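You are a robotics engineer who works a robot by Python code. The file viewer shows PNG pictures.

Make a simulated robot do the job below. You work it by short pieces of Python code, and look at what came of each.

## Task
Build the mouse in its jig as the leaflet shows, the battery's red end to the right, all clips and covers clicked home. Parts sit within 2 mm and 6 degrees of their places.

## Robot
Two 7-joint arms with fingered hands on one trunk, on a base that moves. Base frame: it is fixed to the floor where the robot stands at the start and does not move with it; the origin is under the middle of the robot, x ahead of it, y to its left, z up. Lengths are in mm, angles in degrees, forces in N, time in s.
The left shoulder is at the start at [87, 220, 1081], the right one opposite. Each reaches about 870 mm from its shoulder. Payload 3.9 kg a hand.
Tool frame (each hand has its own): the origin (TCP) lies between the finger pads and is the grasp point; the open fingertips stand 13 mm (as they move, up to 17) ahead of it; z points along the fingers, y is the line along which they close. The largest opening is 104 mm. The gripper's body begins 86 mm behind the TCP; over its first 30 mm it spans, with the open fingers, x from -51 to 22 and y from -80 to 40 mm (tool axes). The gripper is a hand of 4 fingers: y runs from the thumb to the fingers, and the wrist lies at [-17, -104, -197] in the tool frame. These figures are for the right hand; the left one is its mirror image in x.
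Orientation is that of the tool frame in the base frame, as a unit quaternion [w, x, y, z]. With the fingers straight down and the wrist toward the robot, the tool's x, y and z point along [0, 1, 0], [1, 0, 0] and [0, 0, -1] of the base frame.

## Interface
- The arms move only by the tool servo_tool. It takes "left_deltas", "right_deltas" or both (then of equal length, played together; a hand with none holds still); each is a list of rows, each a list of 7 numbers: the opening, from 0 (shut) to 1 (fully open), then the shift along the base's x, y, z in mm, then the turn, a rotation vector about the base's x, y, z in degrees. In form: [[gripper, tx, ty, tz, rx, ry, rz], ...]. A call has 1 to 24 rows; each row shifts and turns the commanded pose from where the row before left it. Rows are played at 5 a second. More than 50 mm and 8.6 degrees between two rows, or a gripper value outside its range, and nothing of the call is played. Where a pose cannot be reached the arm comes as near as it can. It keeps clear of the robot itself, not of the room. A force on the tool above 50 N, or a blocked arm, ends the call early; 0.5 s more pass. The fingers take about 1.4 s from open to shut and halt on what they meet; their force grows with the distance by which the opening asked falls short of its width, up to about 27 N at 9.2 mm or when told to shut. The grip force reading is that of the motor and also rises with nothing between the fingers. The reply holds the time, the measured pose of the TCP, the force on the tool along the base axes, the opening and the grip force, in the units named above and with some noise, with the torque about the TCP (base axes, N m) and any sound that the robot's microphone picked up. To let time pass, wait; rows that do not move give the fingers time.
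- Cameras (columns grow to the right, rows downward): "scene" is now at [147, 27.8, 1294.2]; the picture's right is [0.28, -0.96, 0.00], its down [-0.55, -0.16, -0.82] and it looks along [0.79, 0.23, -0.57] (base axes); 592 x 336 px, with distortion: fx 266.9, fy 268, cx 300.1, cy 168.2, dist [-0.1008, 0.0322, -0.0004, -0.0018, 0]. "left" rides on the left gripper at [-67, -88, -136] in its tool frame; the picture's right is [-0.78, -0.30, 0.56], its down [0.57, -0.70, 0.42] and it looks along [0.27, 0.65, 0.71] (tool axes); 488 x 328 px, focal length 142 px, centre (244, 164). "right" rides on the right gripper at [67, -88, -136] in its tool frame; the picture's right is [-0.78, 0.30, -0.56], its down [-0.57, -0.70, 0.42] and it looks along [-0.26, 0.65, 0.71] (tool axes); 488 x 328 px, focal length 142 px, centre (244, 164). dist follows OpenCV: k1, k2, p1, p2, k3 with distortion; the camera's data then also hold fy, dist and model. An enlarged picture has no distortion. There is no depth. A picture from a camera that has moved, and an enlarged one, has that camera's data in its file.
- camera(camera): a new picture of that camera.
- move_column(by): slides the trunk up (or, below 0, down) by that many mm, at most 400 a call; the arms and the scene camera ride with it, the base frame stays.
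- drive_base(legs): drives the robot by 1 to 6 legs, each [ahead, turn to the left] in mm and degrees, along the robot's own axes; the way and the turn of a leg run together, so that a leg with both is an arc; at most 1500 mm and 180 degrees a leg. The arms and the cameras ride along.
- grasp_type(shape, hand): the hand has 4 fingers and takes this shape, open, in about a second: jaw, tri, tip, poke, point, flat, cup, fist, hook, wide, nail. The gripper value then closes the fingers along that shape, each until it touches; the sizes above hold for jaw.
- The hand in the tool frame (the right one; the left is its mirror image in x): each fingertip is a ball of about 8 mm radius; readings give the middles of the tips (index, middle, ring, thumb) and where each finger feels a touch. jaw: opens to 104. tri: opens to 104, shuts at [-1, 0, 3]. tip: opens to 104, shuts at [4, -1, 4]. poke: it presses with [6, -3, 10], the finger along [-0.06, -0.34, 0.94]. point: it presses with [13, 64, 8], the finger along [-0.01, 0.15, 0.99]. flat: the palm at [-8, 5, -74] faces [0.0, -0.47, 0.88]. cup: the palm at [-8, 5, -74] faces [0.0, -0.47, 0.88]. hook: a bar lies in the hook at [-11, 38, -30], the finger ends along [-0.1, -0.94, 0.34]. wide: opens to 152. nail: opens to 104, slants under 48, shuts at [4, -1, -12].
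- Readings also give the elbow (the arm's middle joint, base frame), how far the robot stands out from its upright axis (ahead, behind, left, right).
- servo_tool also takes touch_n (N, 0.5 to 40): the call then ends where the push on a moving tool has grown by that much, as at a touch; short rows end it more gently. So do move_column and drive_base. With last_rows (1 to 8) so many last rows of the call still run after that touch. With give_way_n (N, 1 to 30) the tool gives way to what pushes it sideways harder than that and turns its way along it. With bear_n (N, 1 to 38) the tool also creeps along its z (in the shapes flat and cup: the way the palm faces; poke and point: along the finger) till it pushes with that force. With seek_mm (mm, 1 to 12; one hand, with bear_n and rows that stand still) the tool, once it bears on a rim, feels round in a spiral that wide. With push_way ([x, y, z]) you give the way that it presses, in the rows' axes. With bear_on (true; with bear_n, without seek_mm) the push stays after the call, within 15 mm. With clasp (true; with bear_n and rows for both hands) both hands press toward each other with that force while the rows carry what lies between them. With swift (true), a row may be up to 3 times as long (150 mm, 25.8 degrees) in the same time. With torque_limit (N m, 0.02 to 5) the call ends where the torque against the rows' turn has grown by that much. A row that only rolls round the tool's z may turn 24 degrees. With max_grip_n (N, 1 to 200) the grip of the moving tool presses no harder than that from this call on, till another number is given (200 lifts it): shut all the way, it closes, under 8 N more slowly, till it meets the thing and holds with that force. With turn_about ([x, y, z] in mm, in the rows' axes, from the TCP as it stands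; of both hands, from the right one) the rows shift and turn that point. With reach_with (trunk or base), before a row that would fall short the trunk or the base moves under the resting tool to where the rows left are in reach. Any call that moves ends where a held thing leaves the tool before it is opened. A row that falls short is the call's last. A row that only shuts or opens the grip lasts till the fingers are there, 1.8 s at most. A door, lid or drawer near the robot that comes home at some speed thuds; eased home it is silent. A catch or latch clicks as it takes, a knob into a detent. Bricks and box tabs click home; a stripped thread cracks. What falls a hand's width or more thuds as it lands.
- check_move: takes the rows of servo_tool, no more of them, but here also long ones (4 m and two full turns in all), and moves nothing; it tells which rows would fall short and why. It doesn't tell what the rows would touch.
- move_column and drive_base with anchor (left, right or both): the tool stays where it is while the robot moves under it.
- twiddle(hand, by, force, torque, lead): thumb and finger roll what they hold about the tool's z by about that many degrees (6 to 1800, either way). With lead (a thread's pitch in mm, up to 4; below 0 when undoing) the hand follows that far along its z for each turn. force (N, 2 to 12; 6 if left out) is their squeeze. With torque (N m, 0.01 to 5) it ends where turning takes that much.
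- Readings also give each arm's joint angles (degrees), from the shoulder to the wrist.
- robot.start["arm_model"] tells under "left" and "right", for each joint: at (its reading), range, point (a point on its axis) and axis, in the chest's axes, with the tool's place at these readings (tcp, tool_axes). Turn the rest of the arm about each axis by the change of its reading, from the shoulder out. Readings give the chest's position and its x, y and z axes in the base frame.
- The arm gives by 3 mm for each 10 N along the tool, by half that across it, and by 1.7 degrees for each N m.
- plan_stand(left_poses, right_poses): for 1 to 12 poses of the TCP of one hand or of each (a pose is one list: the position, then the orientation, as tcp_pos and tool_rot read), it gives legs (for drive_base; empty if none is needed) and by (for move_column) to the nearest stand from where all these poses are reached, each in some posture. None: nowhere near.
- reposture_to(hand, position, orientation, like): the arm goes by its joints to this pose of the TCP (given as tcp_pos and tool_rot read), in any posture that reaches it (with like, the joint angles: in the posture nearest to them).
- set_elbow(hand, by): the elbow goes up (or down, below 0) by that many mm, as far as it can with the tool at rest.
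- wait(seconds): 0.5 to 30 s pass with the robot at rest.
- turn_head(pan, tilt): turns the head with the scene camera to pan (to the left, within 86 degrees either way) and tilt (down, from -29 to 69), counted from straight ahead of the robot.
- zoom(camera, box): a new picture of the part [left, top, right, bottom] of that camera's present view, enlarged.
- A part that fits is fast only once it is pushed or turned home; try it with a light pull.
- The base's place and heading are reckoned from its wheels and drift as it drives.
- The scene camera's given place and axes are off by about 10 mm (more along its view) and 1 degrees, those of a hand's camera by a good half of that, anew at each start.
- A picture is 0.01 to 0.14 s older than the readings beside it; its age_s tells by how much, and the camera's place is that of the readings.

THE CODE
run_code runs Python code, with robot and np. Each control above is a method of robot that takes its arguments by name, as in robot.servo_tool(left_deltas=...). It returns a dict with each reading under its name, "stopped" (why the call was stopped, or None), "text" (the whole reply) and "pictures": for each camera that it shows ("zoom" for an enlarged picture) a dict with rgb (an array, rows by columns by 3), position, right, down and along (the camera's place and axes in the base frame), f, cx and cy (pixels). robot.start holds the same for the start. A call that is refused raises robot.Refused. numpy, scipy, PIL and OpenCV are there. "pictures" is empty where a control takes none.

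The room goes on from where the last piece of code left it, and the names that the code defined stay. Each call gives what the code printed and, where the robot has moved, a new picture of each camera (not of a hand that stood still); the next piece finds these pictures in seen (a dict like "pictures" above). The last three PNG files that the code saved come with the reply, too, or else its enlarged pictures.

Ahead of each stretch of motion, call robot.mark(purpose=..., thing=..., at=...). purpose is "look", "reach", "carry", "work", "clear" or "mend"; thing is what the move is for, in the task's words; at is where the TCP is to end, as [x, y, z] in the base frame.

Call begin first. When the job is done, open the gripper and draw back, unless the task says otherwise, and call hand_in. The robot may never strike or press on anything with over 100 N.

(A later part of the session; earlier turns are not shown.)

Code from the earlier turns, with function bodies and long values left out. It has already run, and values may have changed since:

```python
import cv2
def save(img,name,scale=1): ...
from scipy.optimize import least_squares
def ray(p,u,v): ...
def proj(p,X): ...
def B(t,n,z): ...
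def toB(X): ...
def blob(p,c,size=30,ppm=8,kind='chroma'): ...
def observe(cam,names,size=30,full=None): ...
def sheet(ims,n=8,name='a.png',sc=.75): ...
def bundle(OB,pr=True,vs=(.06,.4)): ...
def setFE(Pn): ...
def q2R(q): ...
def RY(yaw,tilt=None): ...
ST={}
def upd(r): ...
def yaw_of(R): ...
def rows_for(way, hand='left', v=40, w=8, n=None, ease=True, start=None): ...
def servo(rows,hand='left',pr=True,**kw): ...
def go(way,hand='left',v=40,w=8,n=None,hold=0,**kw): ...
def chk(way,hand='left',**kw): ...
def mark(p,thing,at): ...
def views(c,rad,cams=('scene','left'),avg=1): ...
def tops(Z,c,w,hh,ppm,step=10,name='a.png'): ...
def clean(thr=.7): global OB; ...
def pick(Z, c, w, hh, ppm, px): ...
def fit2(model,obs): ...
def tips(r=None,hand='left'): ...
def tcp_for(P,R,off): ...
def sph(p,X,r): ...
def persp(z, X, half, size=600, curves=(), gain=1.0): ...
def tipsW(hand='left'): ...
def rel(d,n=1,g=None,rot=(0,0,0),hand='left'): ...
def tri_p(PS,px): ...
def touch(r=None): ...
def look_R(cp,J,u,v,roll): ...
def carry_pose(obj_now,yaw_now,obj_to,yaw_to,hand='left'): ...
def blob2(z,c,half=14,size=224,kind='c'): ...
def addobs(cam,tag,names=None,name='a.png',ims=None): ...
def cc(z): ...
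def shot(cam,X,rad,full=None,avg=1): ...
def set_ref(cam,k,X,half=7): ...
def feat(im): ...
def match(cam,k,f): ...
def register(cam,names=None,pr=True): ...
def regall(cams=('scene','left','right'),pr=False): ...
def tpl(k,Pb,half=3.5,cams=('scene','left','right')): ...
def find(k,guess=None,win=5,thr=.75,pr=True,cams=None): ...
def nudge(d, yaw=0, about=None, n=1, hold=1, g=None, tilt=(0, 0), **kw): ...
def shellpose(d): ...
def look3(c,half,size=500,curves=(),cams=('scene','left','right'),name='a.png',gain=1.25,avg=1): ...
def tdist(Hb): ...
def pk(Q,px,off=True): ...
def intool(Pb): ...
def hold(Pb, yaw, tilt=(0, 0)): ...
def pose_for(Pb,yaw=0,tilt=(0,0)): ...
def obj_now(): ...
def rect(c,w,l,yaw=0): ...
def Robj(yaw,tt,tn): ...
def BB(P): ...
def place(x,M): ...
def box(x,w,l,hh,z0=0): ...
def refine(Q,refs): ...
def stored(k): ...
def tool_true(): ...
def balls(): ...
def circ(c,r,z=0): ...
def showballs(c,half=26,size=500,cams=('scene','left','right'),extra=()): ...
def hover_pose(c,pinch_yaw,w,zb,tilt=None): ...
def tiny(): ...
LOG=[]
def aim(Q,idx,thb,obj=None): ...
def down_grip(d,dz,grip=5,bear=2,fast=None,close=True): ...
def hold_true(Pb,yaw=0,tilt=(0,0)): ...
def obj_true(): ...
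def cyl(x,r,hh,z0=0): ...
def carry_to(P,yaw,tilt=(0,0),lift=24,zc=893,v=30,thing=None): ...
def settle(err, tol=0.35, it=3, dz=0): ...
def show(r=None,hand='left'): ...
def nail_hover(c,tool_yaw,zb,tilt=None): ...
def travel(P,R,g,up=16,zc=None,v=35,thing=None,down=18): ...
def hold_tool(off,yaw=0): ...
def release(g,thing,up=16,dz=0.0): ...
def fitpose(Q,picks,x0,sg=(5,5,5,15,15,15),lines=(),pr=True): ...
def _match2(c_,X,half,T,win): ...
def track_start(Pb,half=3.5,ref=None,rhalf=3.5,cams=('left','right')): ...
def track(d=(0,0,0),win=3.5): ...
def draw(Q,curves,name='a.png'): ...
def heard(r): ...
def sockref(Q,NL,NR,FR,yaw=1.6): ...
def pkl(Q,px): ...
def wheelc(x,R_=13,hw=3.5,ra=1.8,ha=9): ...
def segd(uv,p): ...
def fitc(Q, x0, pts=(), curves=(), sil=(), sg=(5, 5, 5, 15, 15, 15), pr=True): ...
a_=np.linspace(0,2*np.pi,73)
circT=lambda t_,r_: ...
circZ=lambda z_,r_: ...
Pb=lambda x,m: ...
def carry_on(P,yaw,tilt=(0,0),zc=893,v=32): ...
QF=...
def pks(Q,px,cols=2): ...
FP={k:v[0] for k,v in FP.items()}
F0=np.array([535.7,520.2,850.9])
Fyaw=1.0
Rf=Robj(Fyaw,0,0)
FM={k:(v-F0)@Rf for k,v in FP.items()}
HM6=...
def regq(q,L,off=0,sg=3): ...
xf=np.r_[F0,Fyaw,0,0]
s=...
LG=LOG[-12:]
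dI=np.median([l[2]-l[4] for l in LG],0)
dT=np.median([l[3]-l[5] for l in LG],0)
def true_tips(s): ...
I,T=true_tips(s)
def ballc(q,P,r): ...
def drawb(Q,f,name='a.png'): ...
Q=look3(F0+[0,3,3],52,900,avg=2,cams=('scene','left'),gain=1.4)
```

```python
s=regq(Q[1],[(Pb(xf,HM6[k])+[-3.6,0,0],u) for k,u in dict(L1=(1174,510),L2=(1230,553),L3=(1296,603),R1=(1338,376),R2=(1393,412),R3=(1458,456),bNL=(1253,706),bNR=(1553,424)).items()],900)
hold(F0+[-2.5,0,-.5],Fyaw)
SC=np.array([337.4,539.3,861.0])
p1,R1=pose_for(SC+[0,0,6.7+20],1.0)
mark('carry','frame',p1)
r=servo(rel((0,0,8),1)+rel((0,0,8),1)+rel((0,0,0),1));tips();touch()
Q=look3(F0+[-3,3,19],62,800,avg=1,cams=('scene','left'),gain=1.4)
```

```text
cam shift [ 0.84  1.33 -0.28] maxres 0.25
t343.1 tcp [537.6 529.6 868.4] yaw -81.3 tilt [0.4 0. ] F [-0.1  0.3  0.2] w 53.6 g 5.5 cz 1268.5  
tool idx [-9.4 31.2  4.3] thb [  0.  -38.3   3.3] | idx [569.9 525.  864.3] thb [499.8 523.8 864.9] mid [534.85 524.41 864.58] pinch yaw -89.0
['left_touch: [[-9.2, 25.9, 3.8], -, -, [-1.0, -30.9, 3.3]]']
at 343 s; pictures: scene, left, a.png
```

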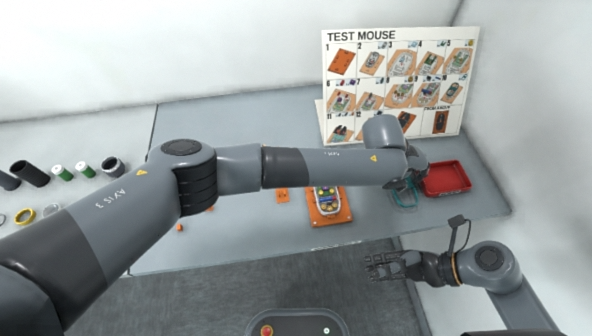

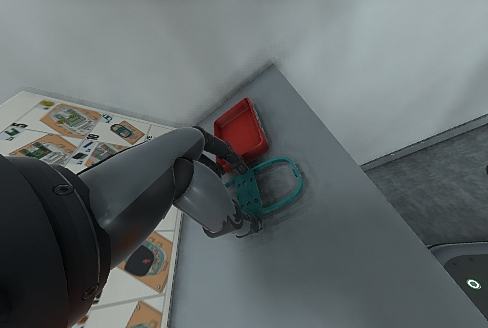

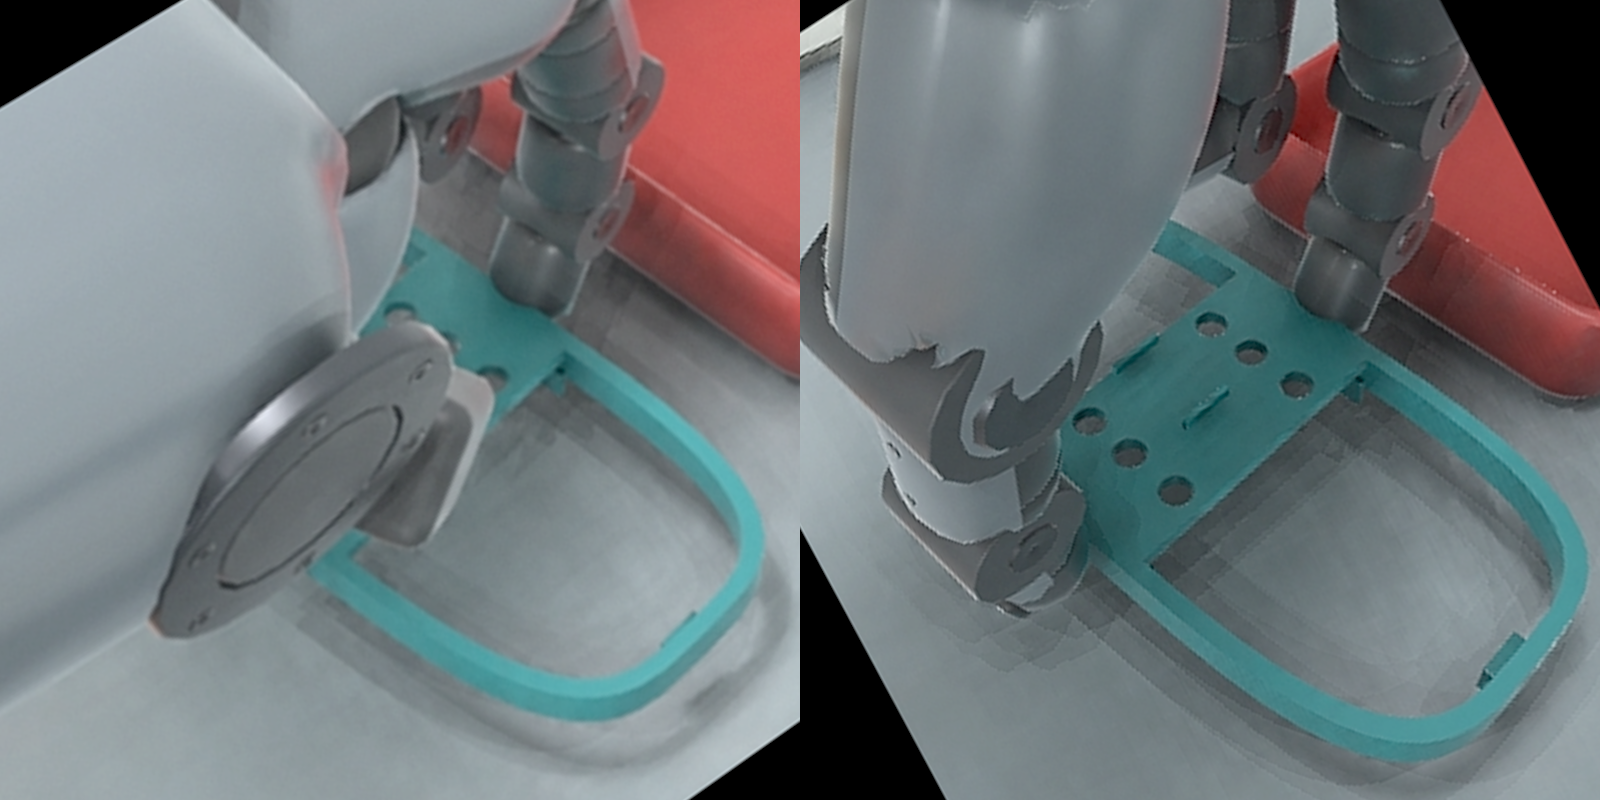

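```python
r=carry_on(SC+[0,0,6.7+19],1.0,zc=903,v=28);tips()
regall()
Q=look3(SC+[0,0,14],68,900,avg=2,gain=1.4,name=None)
sheet([q['rgb'] for q in Q],2,'a.png',sc=1)
```

```text
t345.4 tcp [342.1 548.8 887. ] yaw -81.3 tilt [0.4 0. ] F [ 0.3 -0.5  0.4] w 53.6 g 4.8 cz 1267.8  
['left_touch: [[-8.2, 26.0, 3.5], -, -, [-0.9, -31.3, 2.2]]']
tool idx [-10.   31.    5.7] thb [  0.  -38.3   3.3] | idx [374.3 543.6 881.5] thb [304.3 543.  883.5] mid [339.27 543.34 882.48] pinch yaw -89.5
at 345 s; pictures: scene, left, a.png
```

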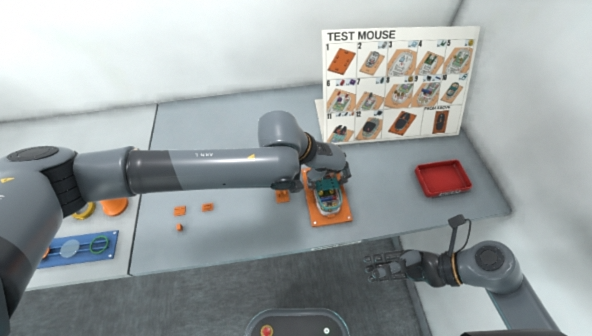

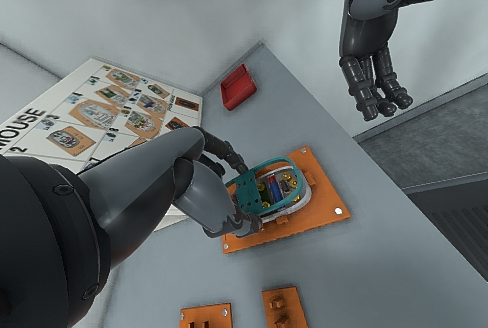

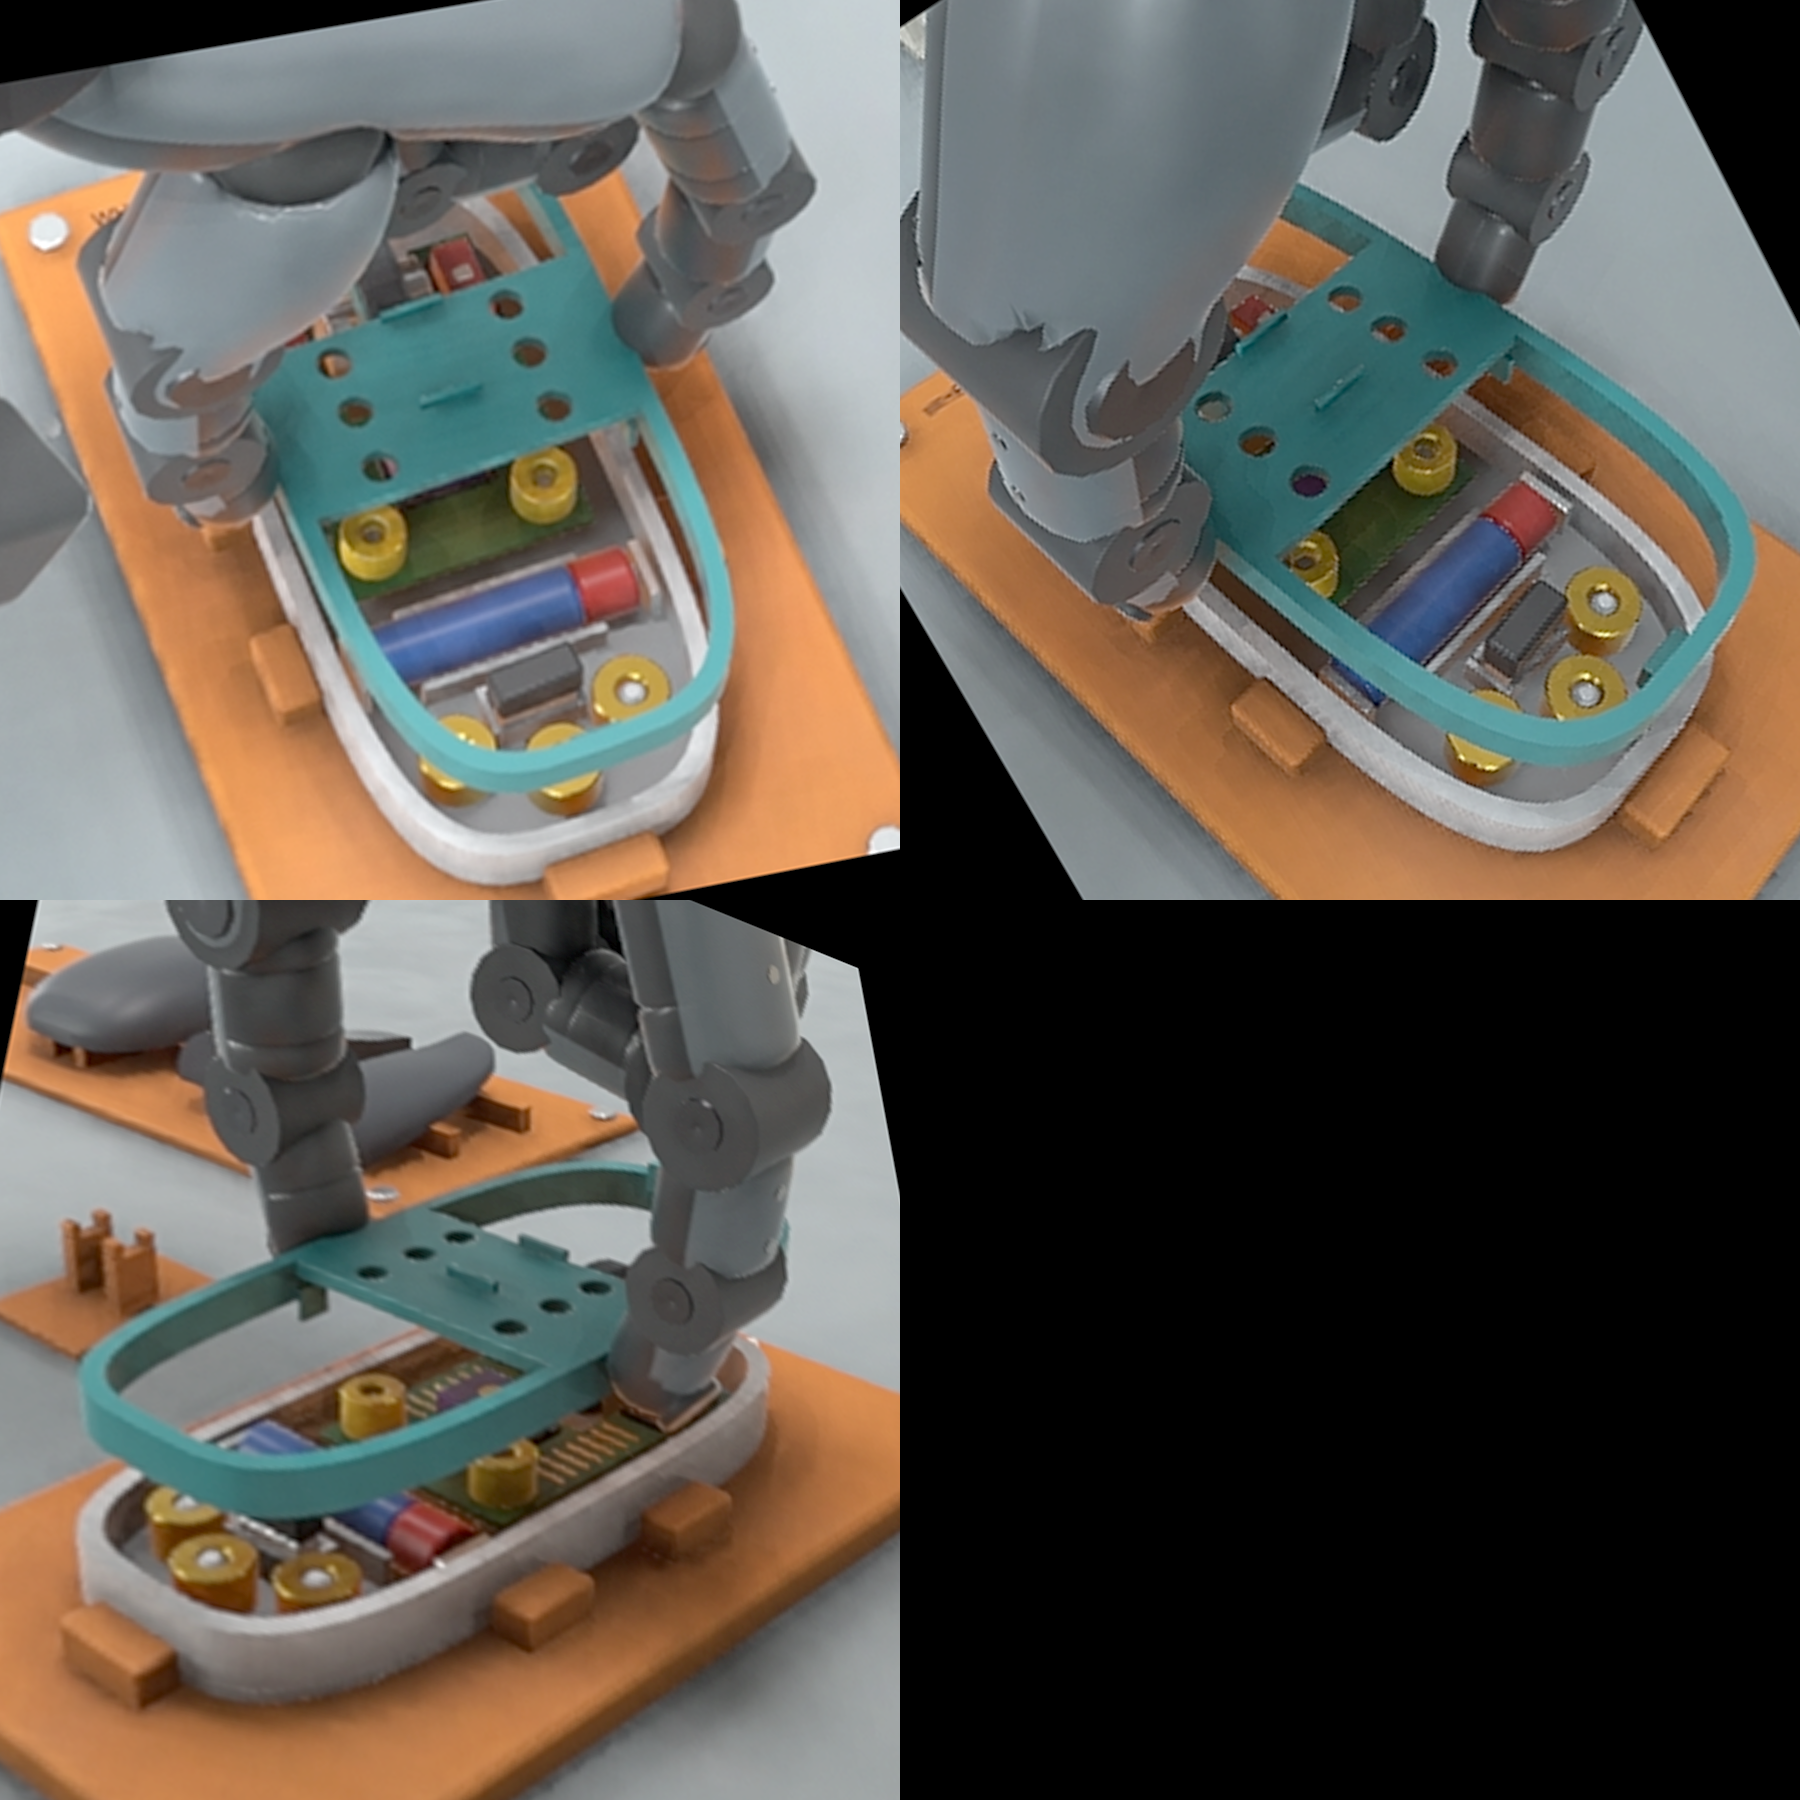

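```python
def onz(q,px,z):
    o,d=ray(q,*px);return toB(o+d*(z-o[2])/d[2])
outer=[(966,450),(973,390),(1000,340),(1060,308),(1150,292),(1300,285),(1450,286),(1600,293),(1690,312),(1745,342),(975,545),(1000,597),(1060,634),(1150,652),(1300,660),(1450,661),(1600,657),(1690,642),(1750,610),(1780,555)]
O=np.array([(onz(QF[1],(p[0]-900,p[1]),850.9)-F0)@Rf for p in outer])[:,:2]
o2=[(85,365),(100,312),(270,209),(350,228),(470,290),(630,388),(750,470),(815,540),(836,600),(815,660),(740,725),(660,752),(570,738),(450,668),(300,568),(170,483),(105,420)]
O2=np.array([(onz(QF[0],p,850.9)-F0)@Rf for p in o2])[:,:2]
OO=np.vstack([O,O2])
def sres(c):
    x=np.abs((OO[:,0]-c[3])/c[0]);y=np.abs((OO[:,1]-c[4])/c[1]);return ((x**c[2]+y**c[2])**(1/c[2])-1)*np.hypot(OO[:,0],OO[:,1])
s=least_squares(sres,[29,60,3.3,0,0],loss='soft_l1',f_scale=.3);print(s.x.round(2),s.fun.round(1))
SE=s.x
def outl(a,b,z,p=None):
    p=p or SE[2];c,s_=np.cos(a_),np.sin(a_);aa=np.linspace(0,2*np.pi,241);c,s_=np.cos(aa),np.sin(aa)
    r_=(np.abs(c)**p+np.abs(s_)**p)**(-1/p);return np.c_[a*c*r_,b*s_*r_,np.full(241,z)]
sh3=lambda p:(p[0]+1800,p[1])
HP=dict(L1=[(333,363),(1213,407),sh3((459,337))],L2=[(355,411),(1257,442),sh3((419,353))],L3=[(380,467),(1309,482),sh3((372,372))],R1=[(505,304),(1345,297),sh3((596,388))],R2=[(529,352),(1389,328),sh3((555,406))],R3=[(554,406),(1440,364),sh3((510,427))],bNL=[(318,520),(1277,557),sh3((296,360))],bNR=[(640,413),(1517,337),sh3((546,470))])
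xf2=fitc(Q,list(SC+[0,0,24])+[1,0,0],pts=[(HM6[k],v) for k,v in HP.items()])
xsh=np.r_[SC,1.0,0,0]
def drawS(Q,curves,cols=2,name='a.png',sc=1):
    ims=[]
    for q in Q:
        im=q['rgb'].copy()
        for cv_ in curves:
            col=(0,255,0)
            if isinstance(cv_,tuple): cv_,col=cv_
            cv2.polylines(im,[(proj(q,cv_)*16).round().astype(np.int32)],False,col,1,cv2.LINE_AA,4)
        ims.append(im)
    sheet(ims,cols,name,sc=sc)
drawS(Q,[place(xf2,outl(SE[0],SE[1],0)+[SE[3],SE[4],0]),(place(xsh,outl(SE[0],SE[1],0)),(255,0,0))])
```

```text
[29.   60.11  3.48  0.27  0.67] [-0.1  0.1  0.7  0.4 -0.1  0.1  0.1  0.3  0.2 -0.1 -1.2 -0.6  0.1 -0.  -0.  -0.1  0.1  0.3 -0.2 -1.   0.1  0.2 -0.2 -1.2 -1.3 -0.4  0.2 -0.3  0.   1.3  0.5
 -0.4 -0.  -1.4 -0.8  0.9  1.2]
pose [338.65 539.73 885.09   0.67   0.32   0.07] sd [0.03 0.04 0.06 0.11 0.29 0.18] res [0.3, -0.1, 0.1, -0.3, -0.1, 0.0, 0.2, -0.0, 0.1, -0.3, -0.1, 0.1, 0.0, -0.2, -0.0, -0.3, -0.0, 0.1, 0.3, 0.0, -0.1, 0.2, -0.3, -0.1, -0.0, 0.0, -0.2, 0.1, -0.1, 0.1, -0.0, 0.0, -0.2, 0.0, -0.3, 0.2, 0.1, 0.0, -0.1, -0.1, -0.2, 0.2, -0.0, -0.5, -0.3, 0.1, -0.0, -0.6]
at 345 s; pictures: a.png
```

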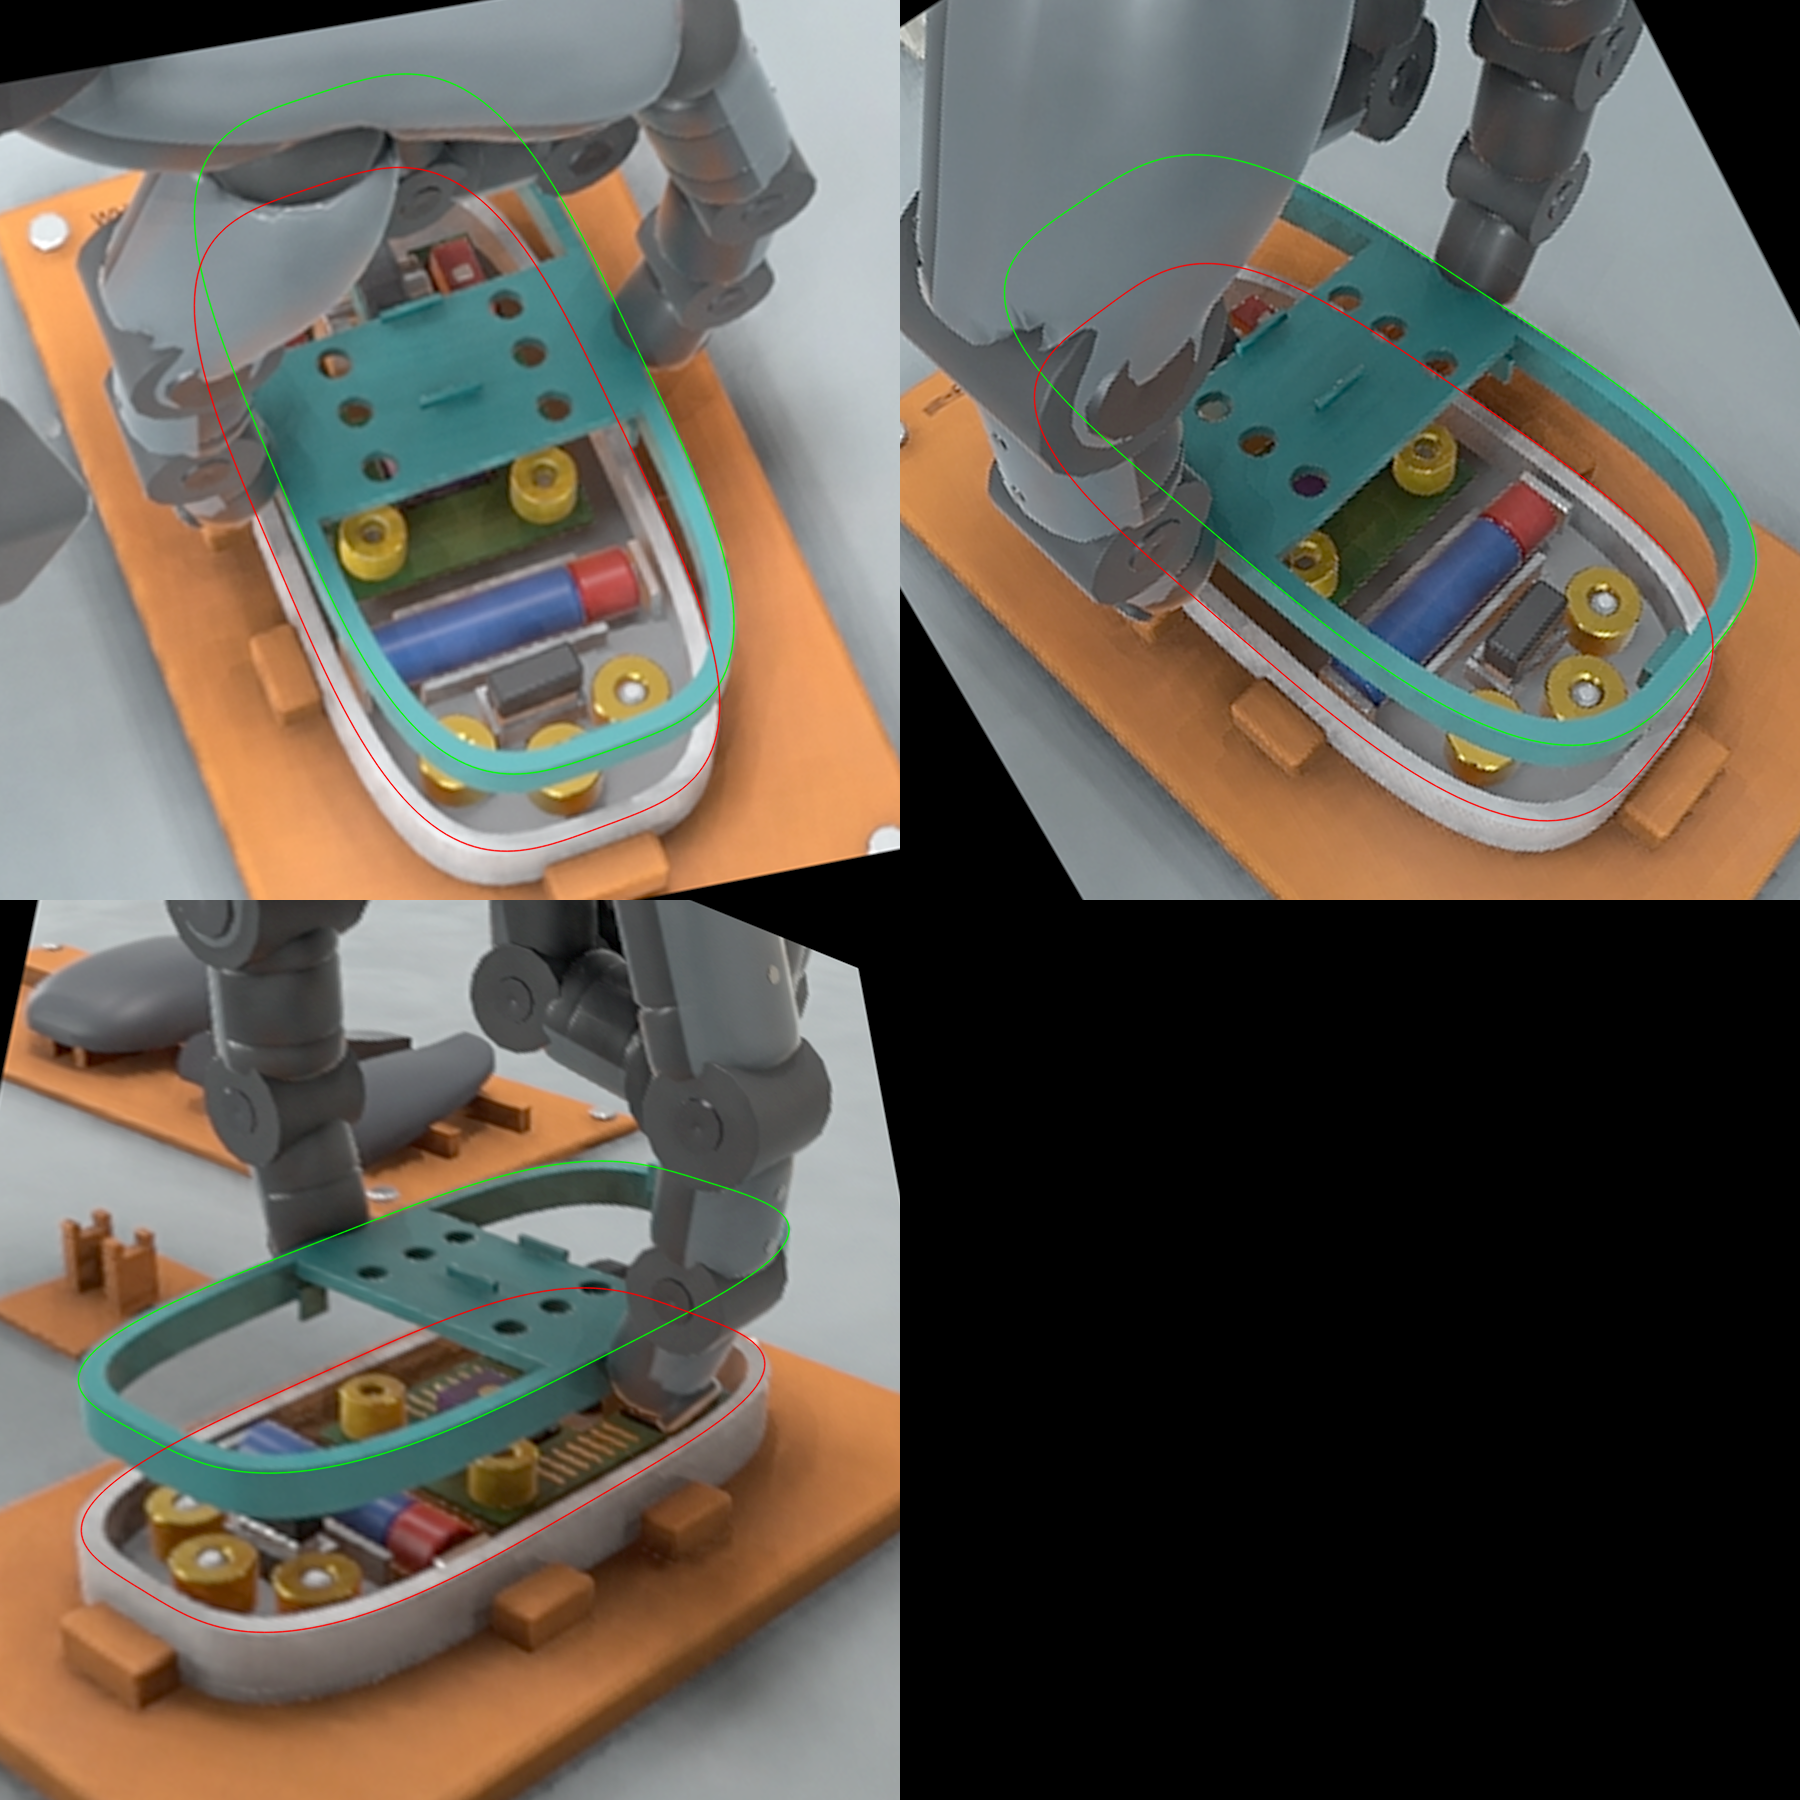

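```python
HMc={k:np.array(v)-[.2,.67,0] for k,v in HM6.items()}
r=nudge((-1.7,-1.15,-4),n=1,hold=0)
r=servo(rel((0,0,-7.5),3)+rel((0,0,0),1),touch_n=2);touch()
regall()
Q=look3(SC+[0,-8,6],60,900,avg=3,gain=1.3,name=None)
drawS(Q,[])
```

```text
t346.0 tcp [339.9 547.8 884.2] yaw -81.3 tilt [0.4 0. ] F [-0.2 -0.7 -0.1] w 53.6 g 4.9 cz 1267.8  
   asked [-1.7  -1.15 -4.  ] read [-2.17 -1.06 -2.8 ]
t347.0 tcp [339.8 548.  877.7] yaw -81.3 tilt [0.4 0. ] F [0.3 0.5 0.2] w 53.6 g 4.5 cz 1267.8  
['left_touch: [[-9.5, 26.5, 3.7], -, -, [-1.0, -30.6, 3.3]]']
at 347 s; pictures: scene, left, a.png
```

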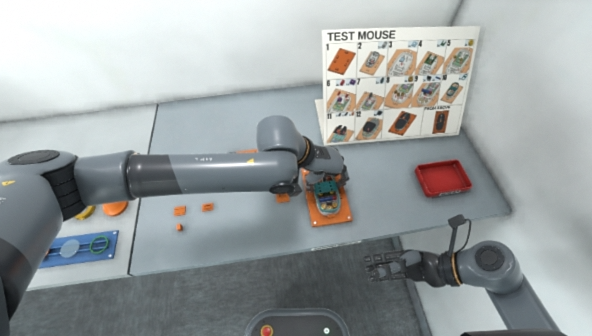

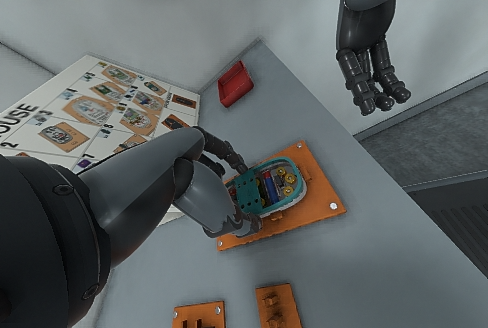

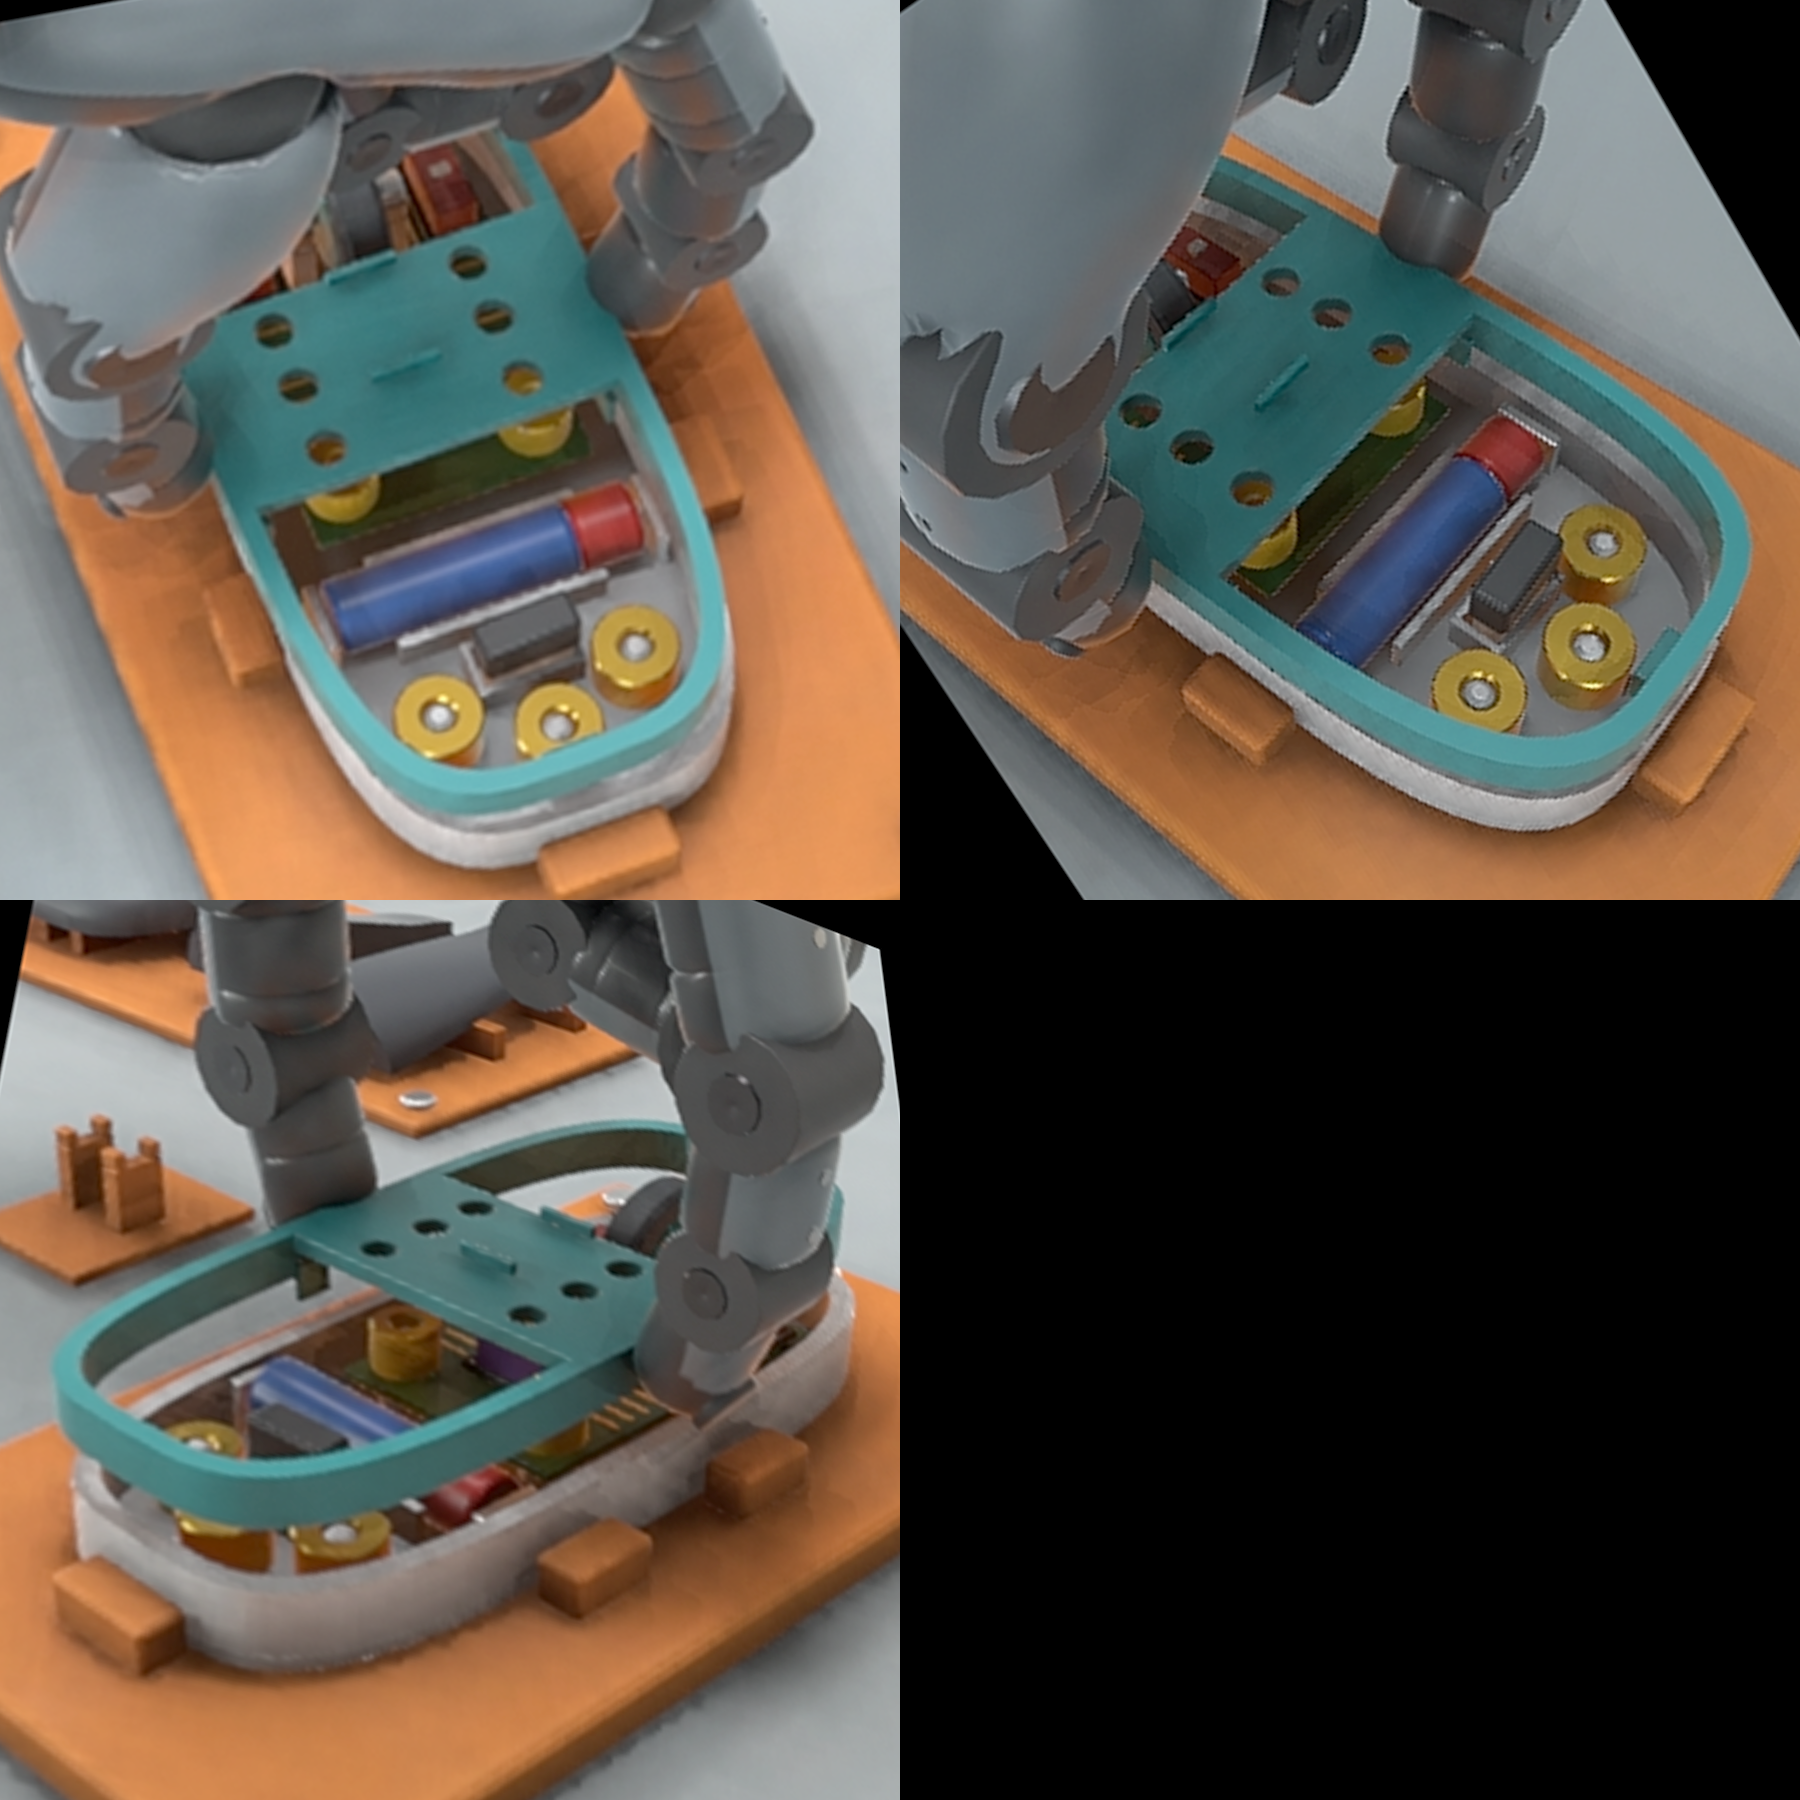

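```python
HMc={'L1':(-14,14,0),'L2':(-14,5,0),'L3':(-14,-5,0),'R1':(14,14,0),'R2':(14,5,0),'R3':(14,-5,0),'bNL':(-25.7,-10.15,0),'bNR':(25.7,-10.15,0),'bFR':(25.5,18.85,0),'bFL':(-25.5,18.85,0)}
HP=dict(L1=[(273,331),(1141,411),sh3((475,308))],L2=[(298,386),(1192,446),sh3((431,326))],L3=[(326,449),(1252,489),sh3((378,349))],R1=[(468,263),(1281,282),sh3((624,368))],R2=[(494,317),(1331,313),sh3((580,390))],R3=[(523,379),(1391,349),sh3((527,415))],bNL=[(258,509),(1222,576),sh3((294,336))],bNR=[(618,388),(1476,315),sh3((570,462))])
FR_=np.vstack([outl(29,60,0),outl(29,60,-6.6)])
xf2=fitc(Q,list(SC+[0,0,14])+[1,0,0],pts=[(HMc[k],v) for k,v in HP.items()],sil=[(FR_,[(724,610),(1751,540),(1700,455),sh3((53,470)),sh3((620,219)),sh3((180,369)),sh3((260,626)),(470,815),(1550,789)])])
SHL=np.vstack([outl(29,60,0),outl(29,60,-9)])
xsh=fitc(Q,list(SC)+[1,0,0],pts=[((-14,-40,-1.3),[(437,717),(1479,691),None]),((0,-47,-1.3),[(560,726),(1588,645),None]),((14,-40,-1.3),[(636,646),(1604,542),sh3((340,630))]),((15,35,2.9),[(438,168),(1196,245),None])],sil=[(SHL,[(733,690),sh3((75,590)),sh3((855,420)),sh3((290,418))])],sg=(3,3,.1,3,.05,.05))
print(xf2-xsh)
drawS(Q,[place(xf2,outl(29,60,0)),place(xf2,outl(29,60,-6.6)),(place(xsh,outl(29,60,0)),(255,0,0))])
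```

```text
pose [334.76 538.59 875.44   0.73   0.26   0.  ] sd [0.03 0.04 0.05 0.09 0.11 0.13] res [0.2, -0.1, -0.2, -0.1, -0.2, 0.0, 0.2, -0.1, -0.1, 0.1, -0.3, 0.2, 0.1, -0.3, -0.0, -0.1, -0.2, 0.1, 0.2, -0.2, -0.1, -0.1, -0.2, 0.2, 0.1, -0.1, 0.1, 0.0, -0.3, 0.2, 0.1, -0.3, -0.1, 0.0, -0.2, 0.2, -0.0, 0.0, -0.3, 0.1, -0.3, -0.1, 0.3, -1.1, -0.4, -0.0, -0.5, -0.2, 0.0, -0.2, 0.2, 0.4, -0.0, -0.0, 0.4, -0.1, -0.1]
pose [337.5  538.95 861.08  -0.35   0.08   0.  ] sd [0.08 0.06 0.08 0.11 0.07 0.05] res [0.3, -0.6, -0.1, -0.0, -0.3, -0.4, 0.1, -0.0, 0.1, -0.3, -0.1, -0.1, -0.2, 0.0, 0.4, 0.5, 0.1, 0.7, -0.4, 0.2, -0.7, -1.0]
[-2.73459182 -0.3569964  14.36232217  1.08105165  0.18627617 -0.00058689]
at 347 s; pictures: a.png
```

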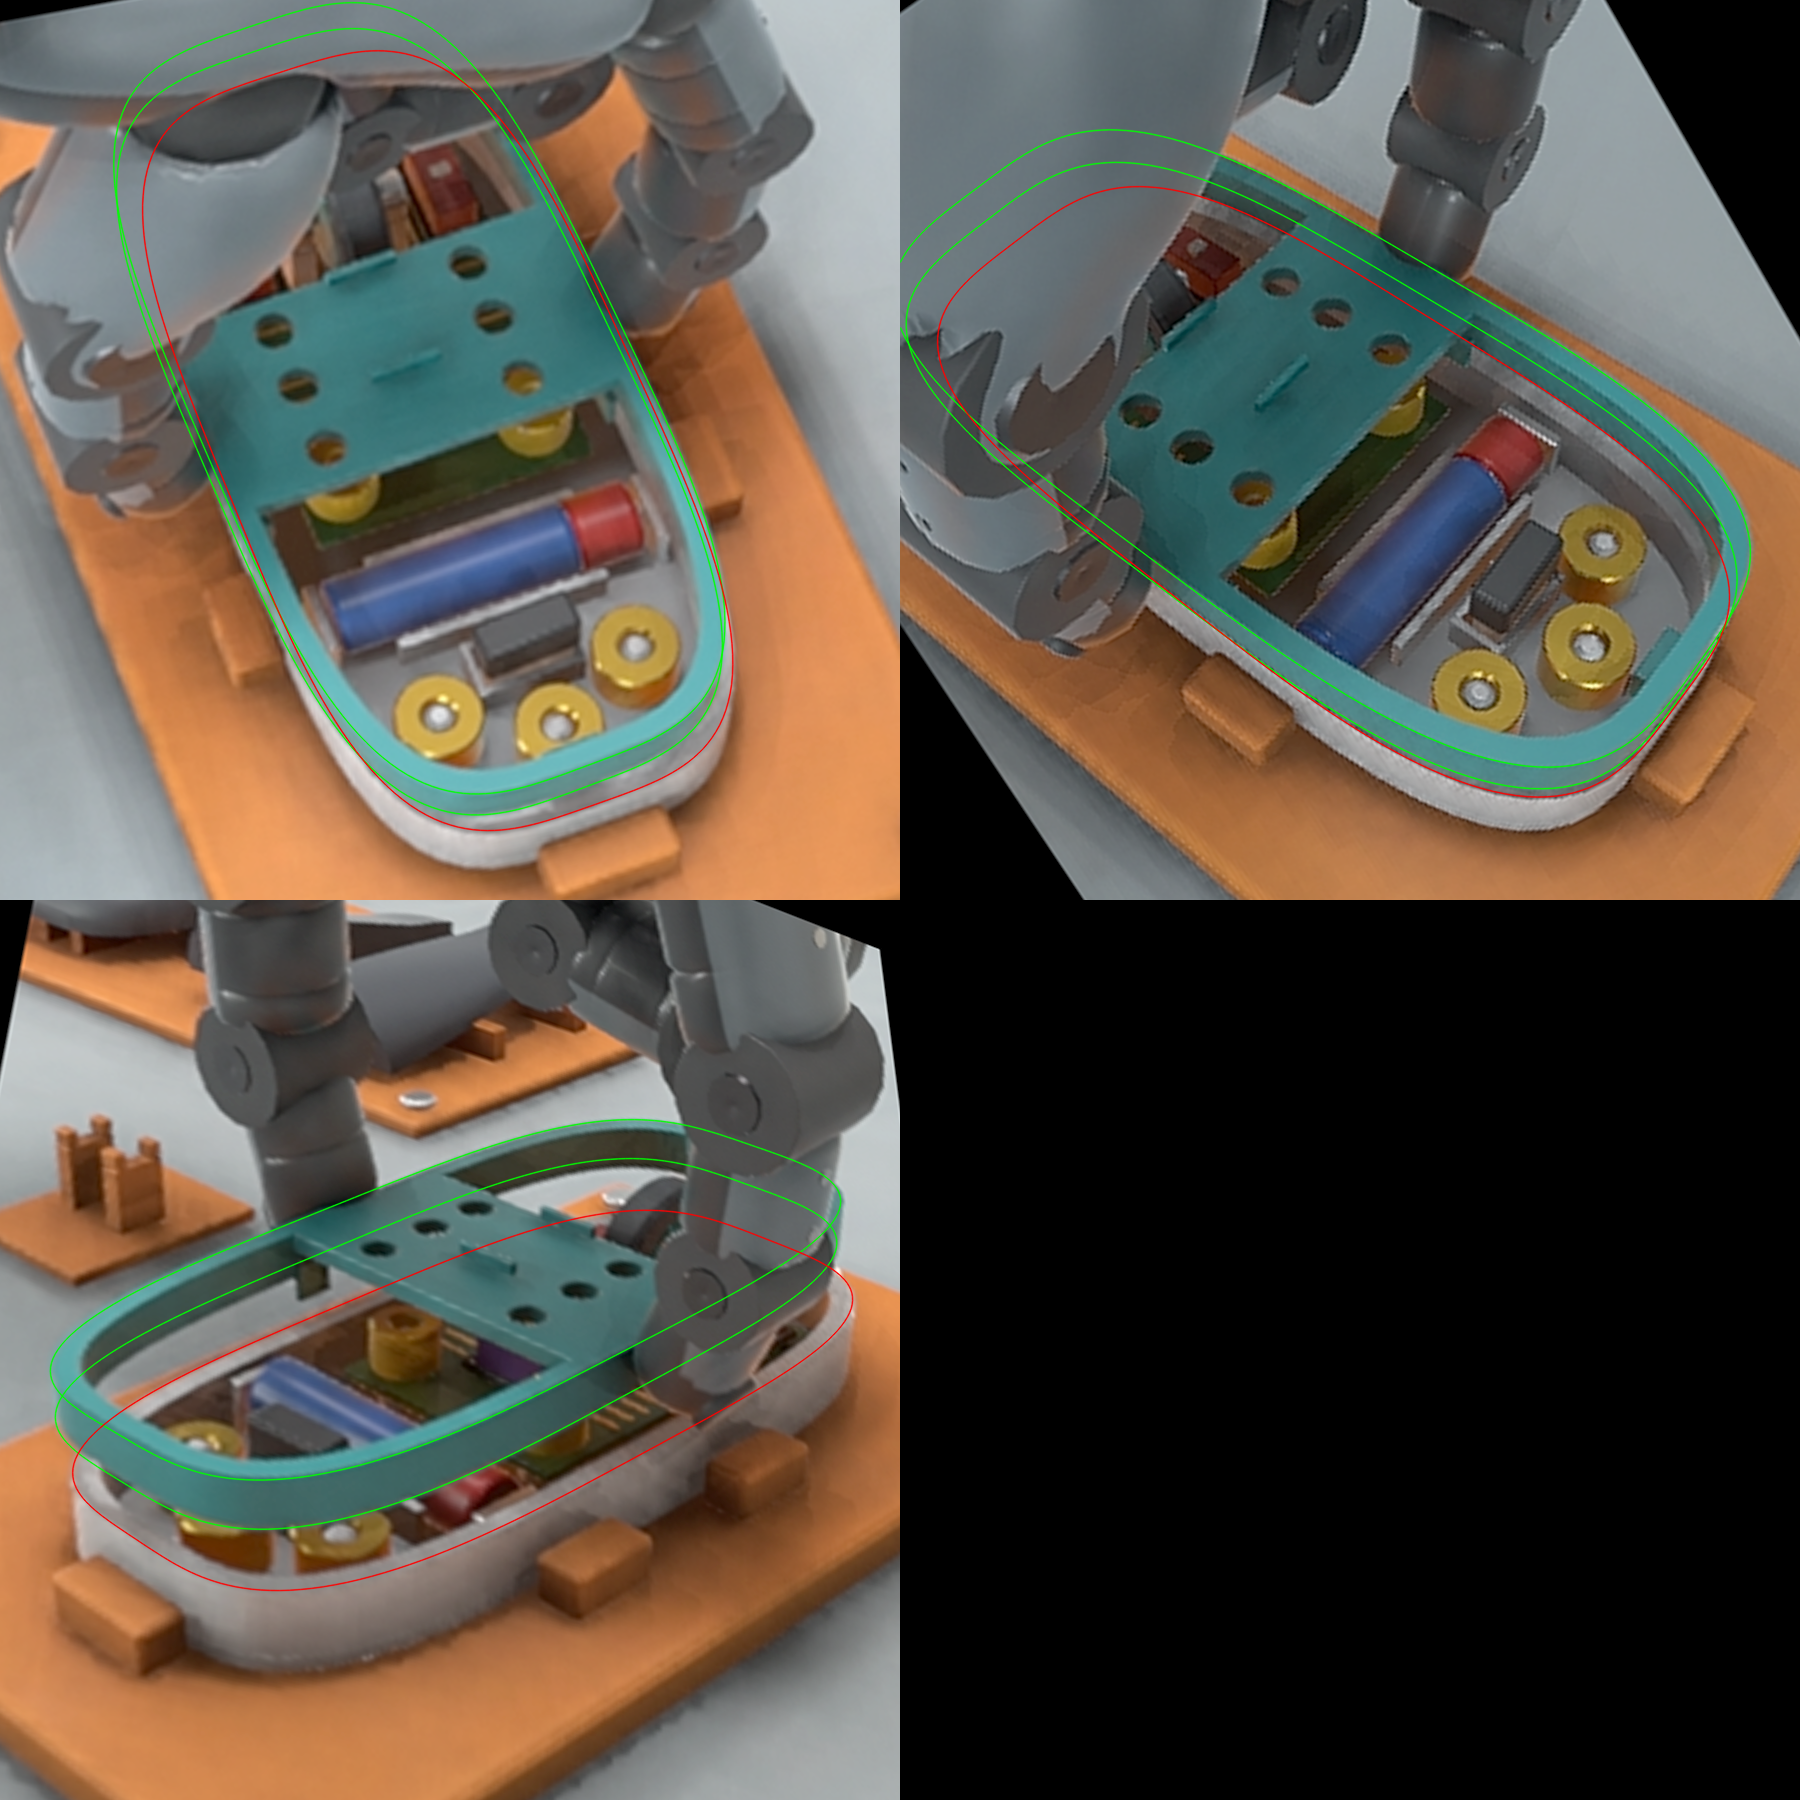

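```python
e=(xf2-xsh)[:3]
track_start(Pb(xf2,(0,2,1)),half=7,cams=('scene','left','right'))
dd=np.array([2.5,.35,-2.8])
r=nudge(dd,yaw=-1.05,about=obj_now(),n=1)
d=track(dd);print(d,e+d)
```

```text
t347.5 tcp [340.7 549.2 873.6] yaw -82.2 tilt [ 0.4 -0.1] F [-0.6 -0.9  0.5] w 53.6 g 5.3 cz 1267.8  
   asked [ 2.67  0.28 -2.8 ] read [ 0.96  1.16 -4.1 ]
   track [0.94, 0.95, 0.93] e 0.16 [ 2.01266089  1.41580834 -3.32656899] [-0.72193093  1.05881194 11.03575318]
at 348 s; pictures: scene, left, 4121_zoom.png, 4123_zoom.png, 4125_zoom.png
```

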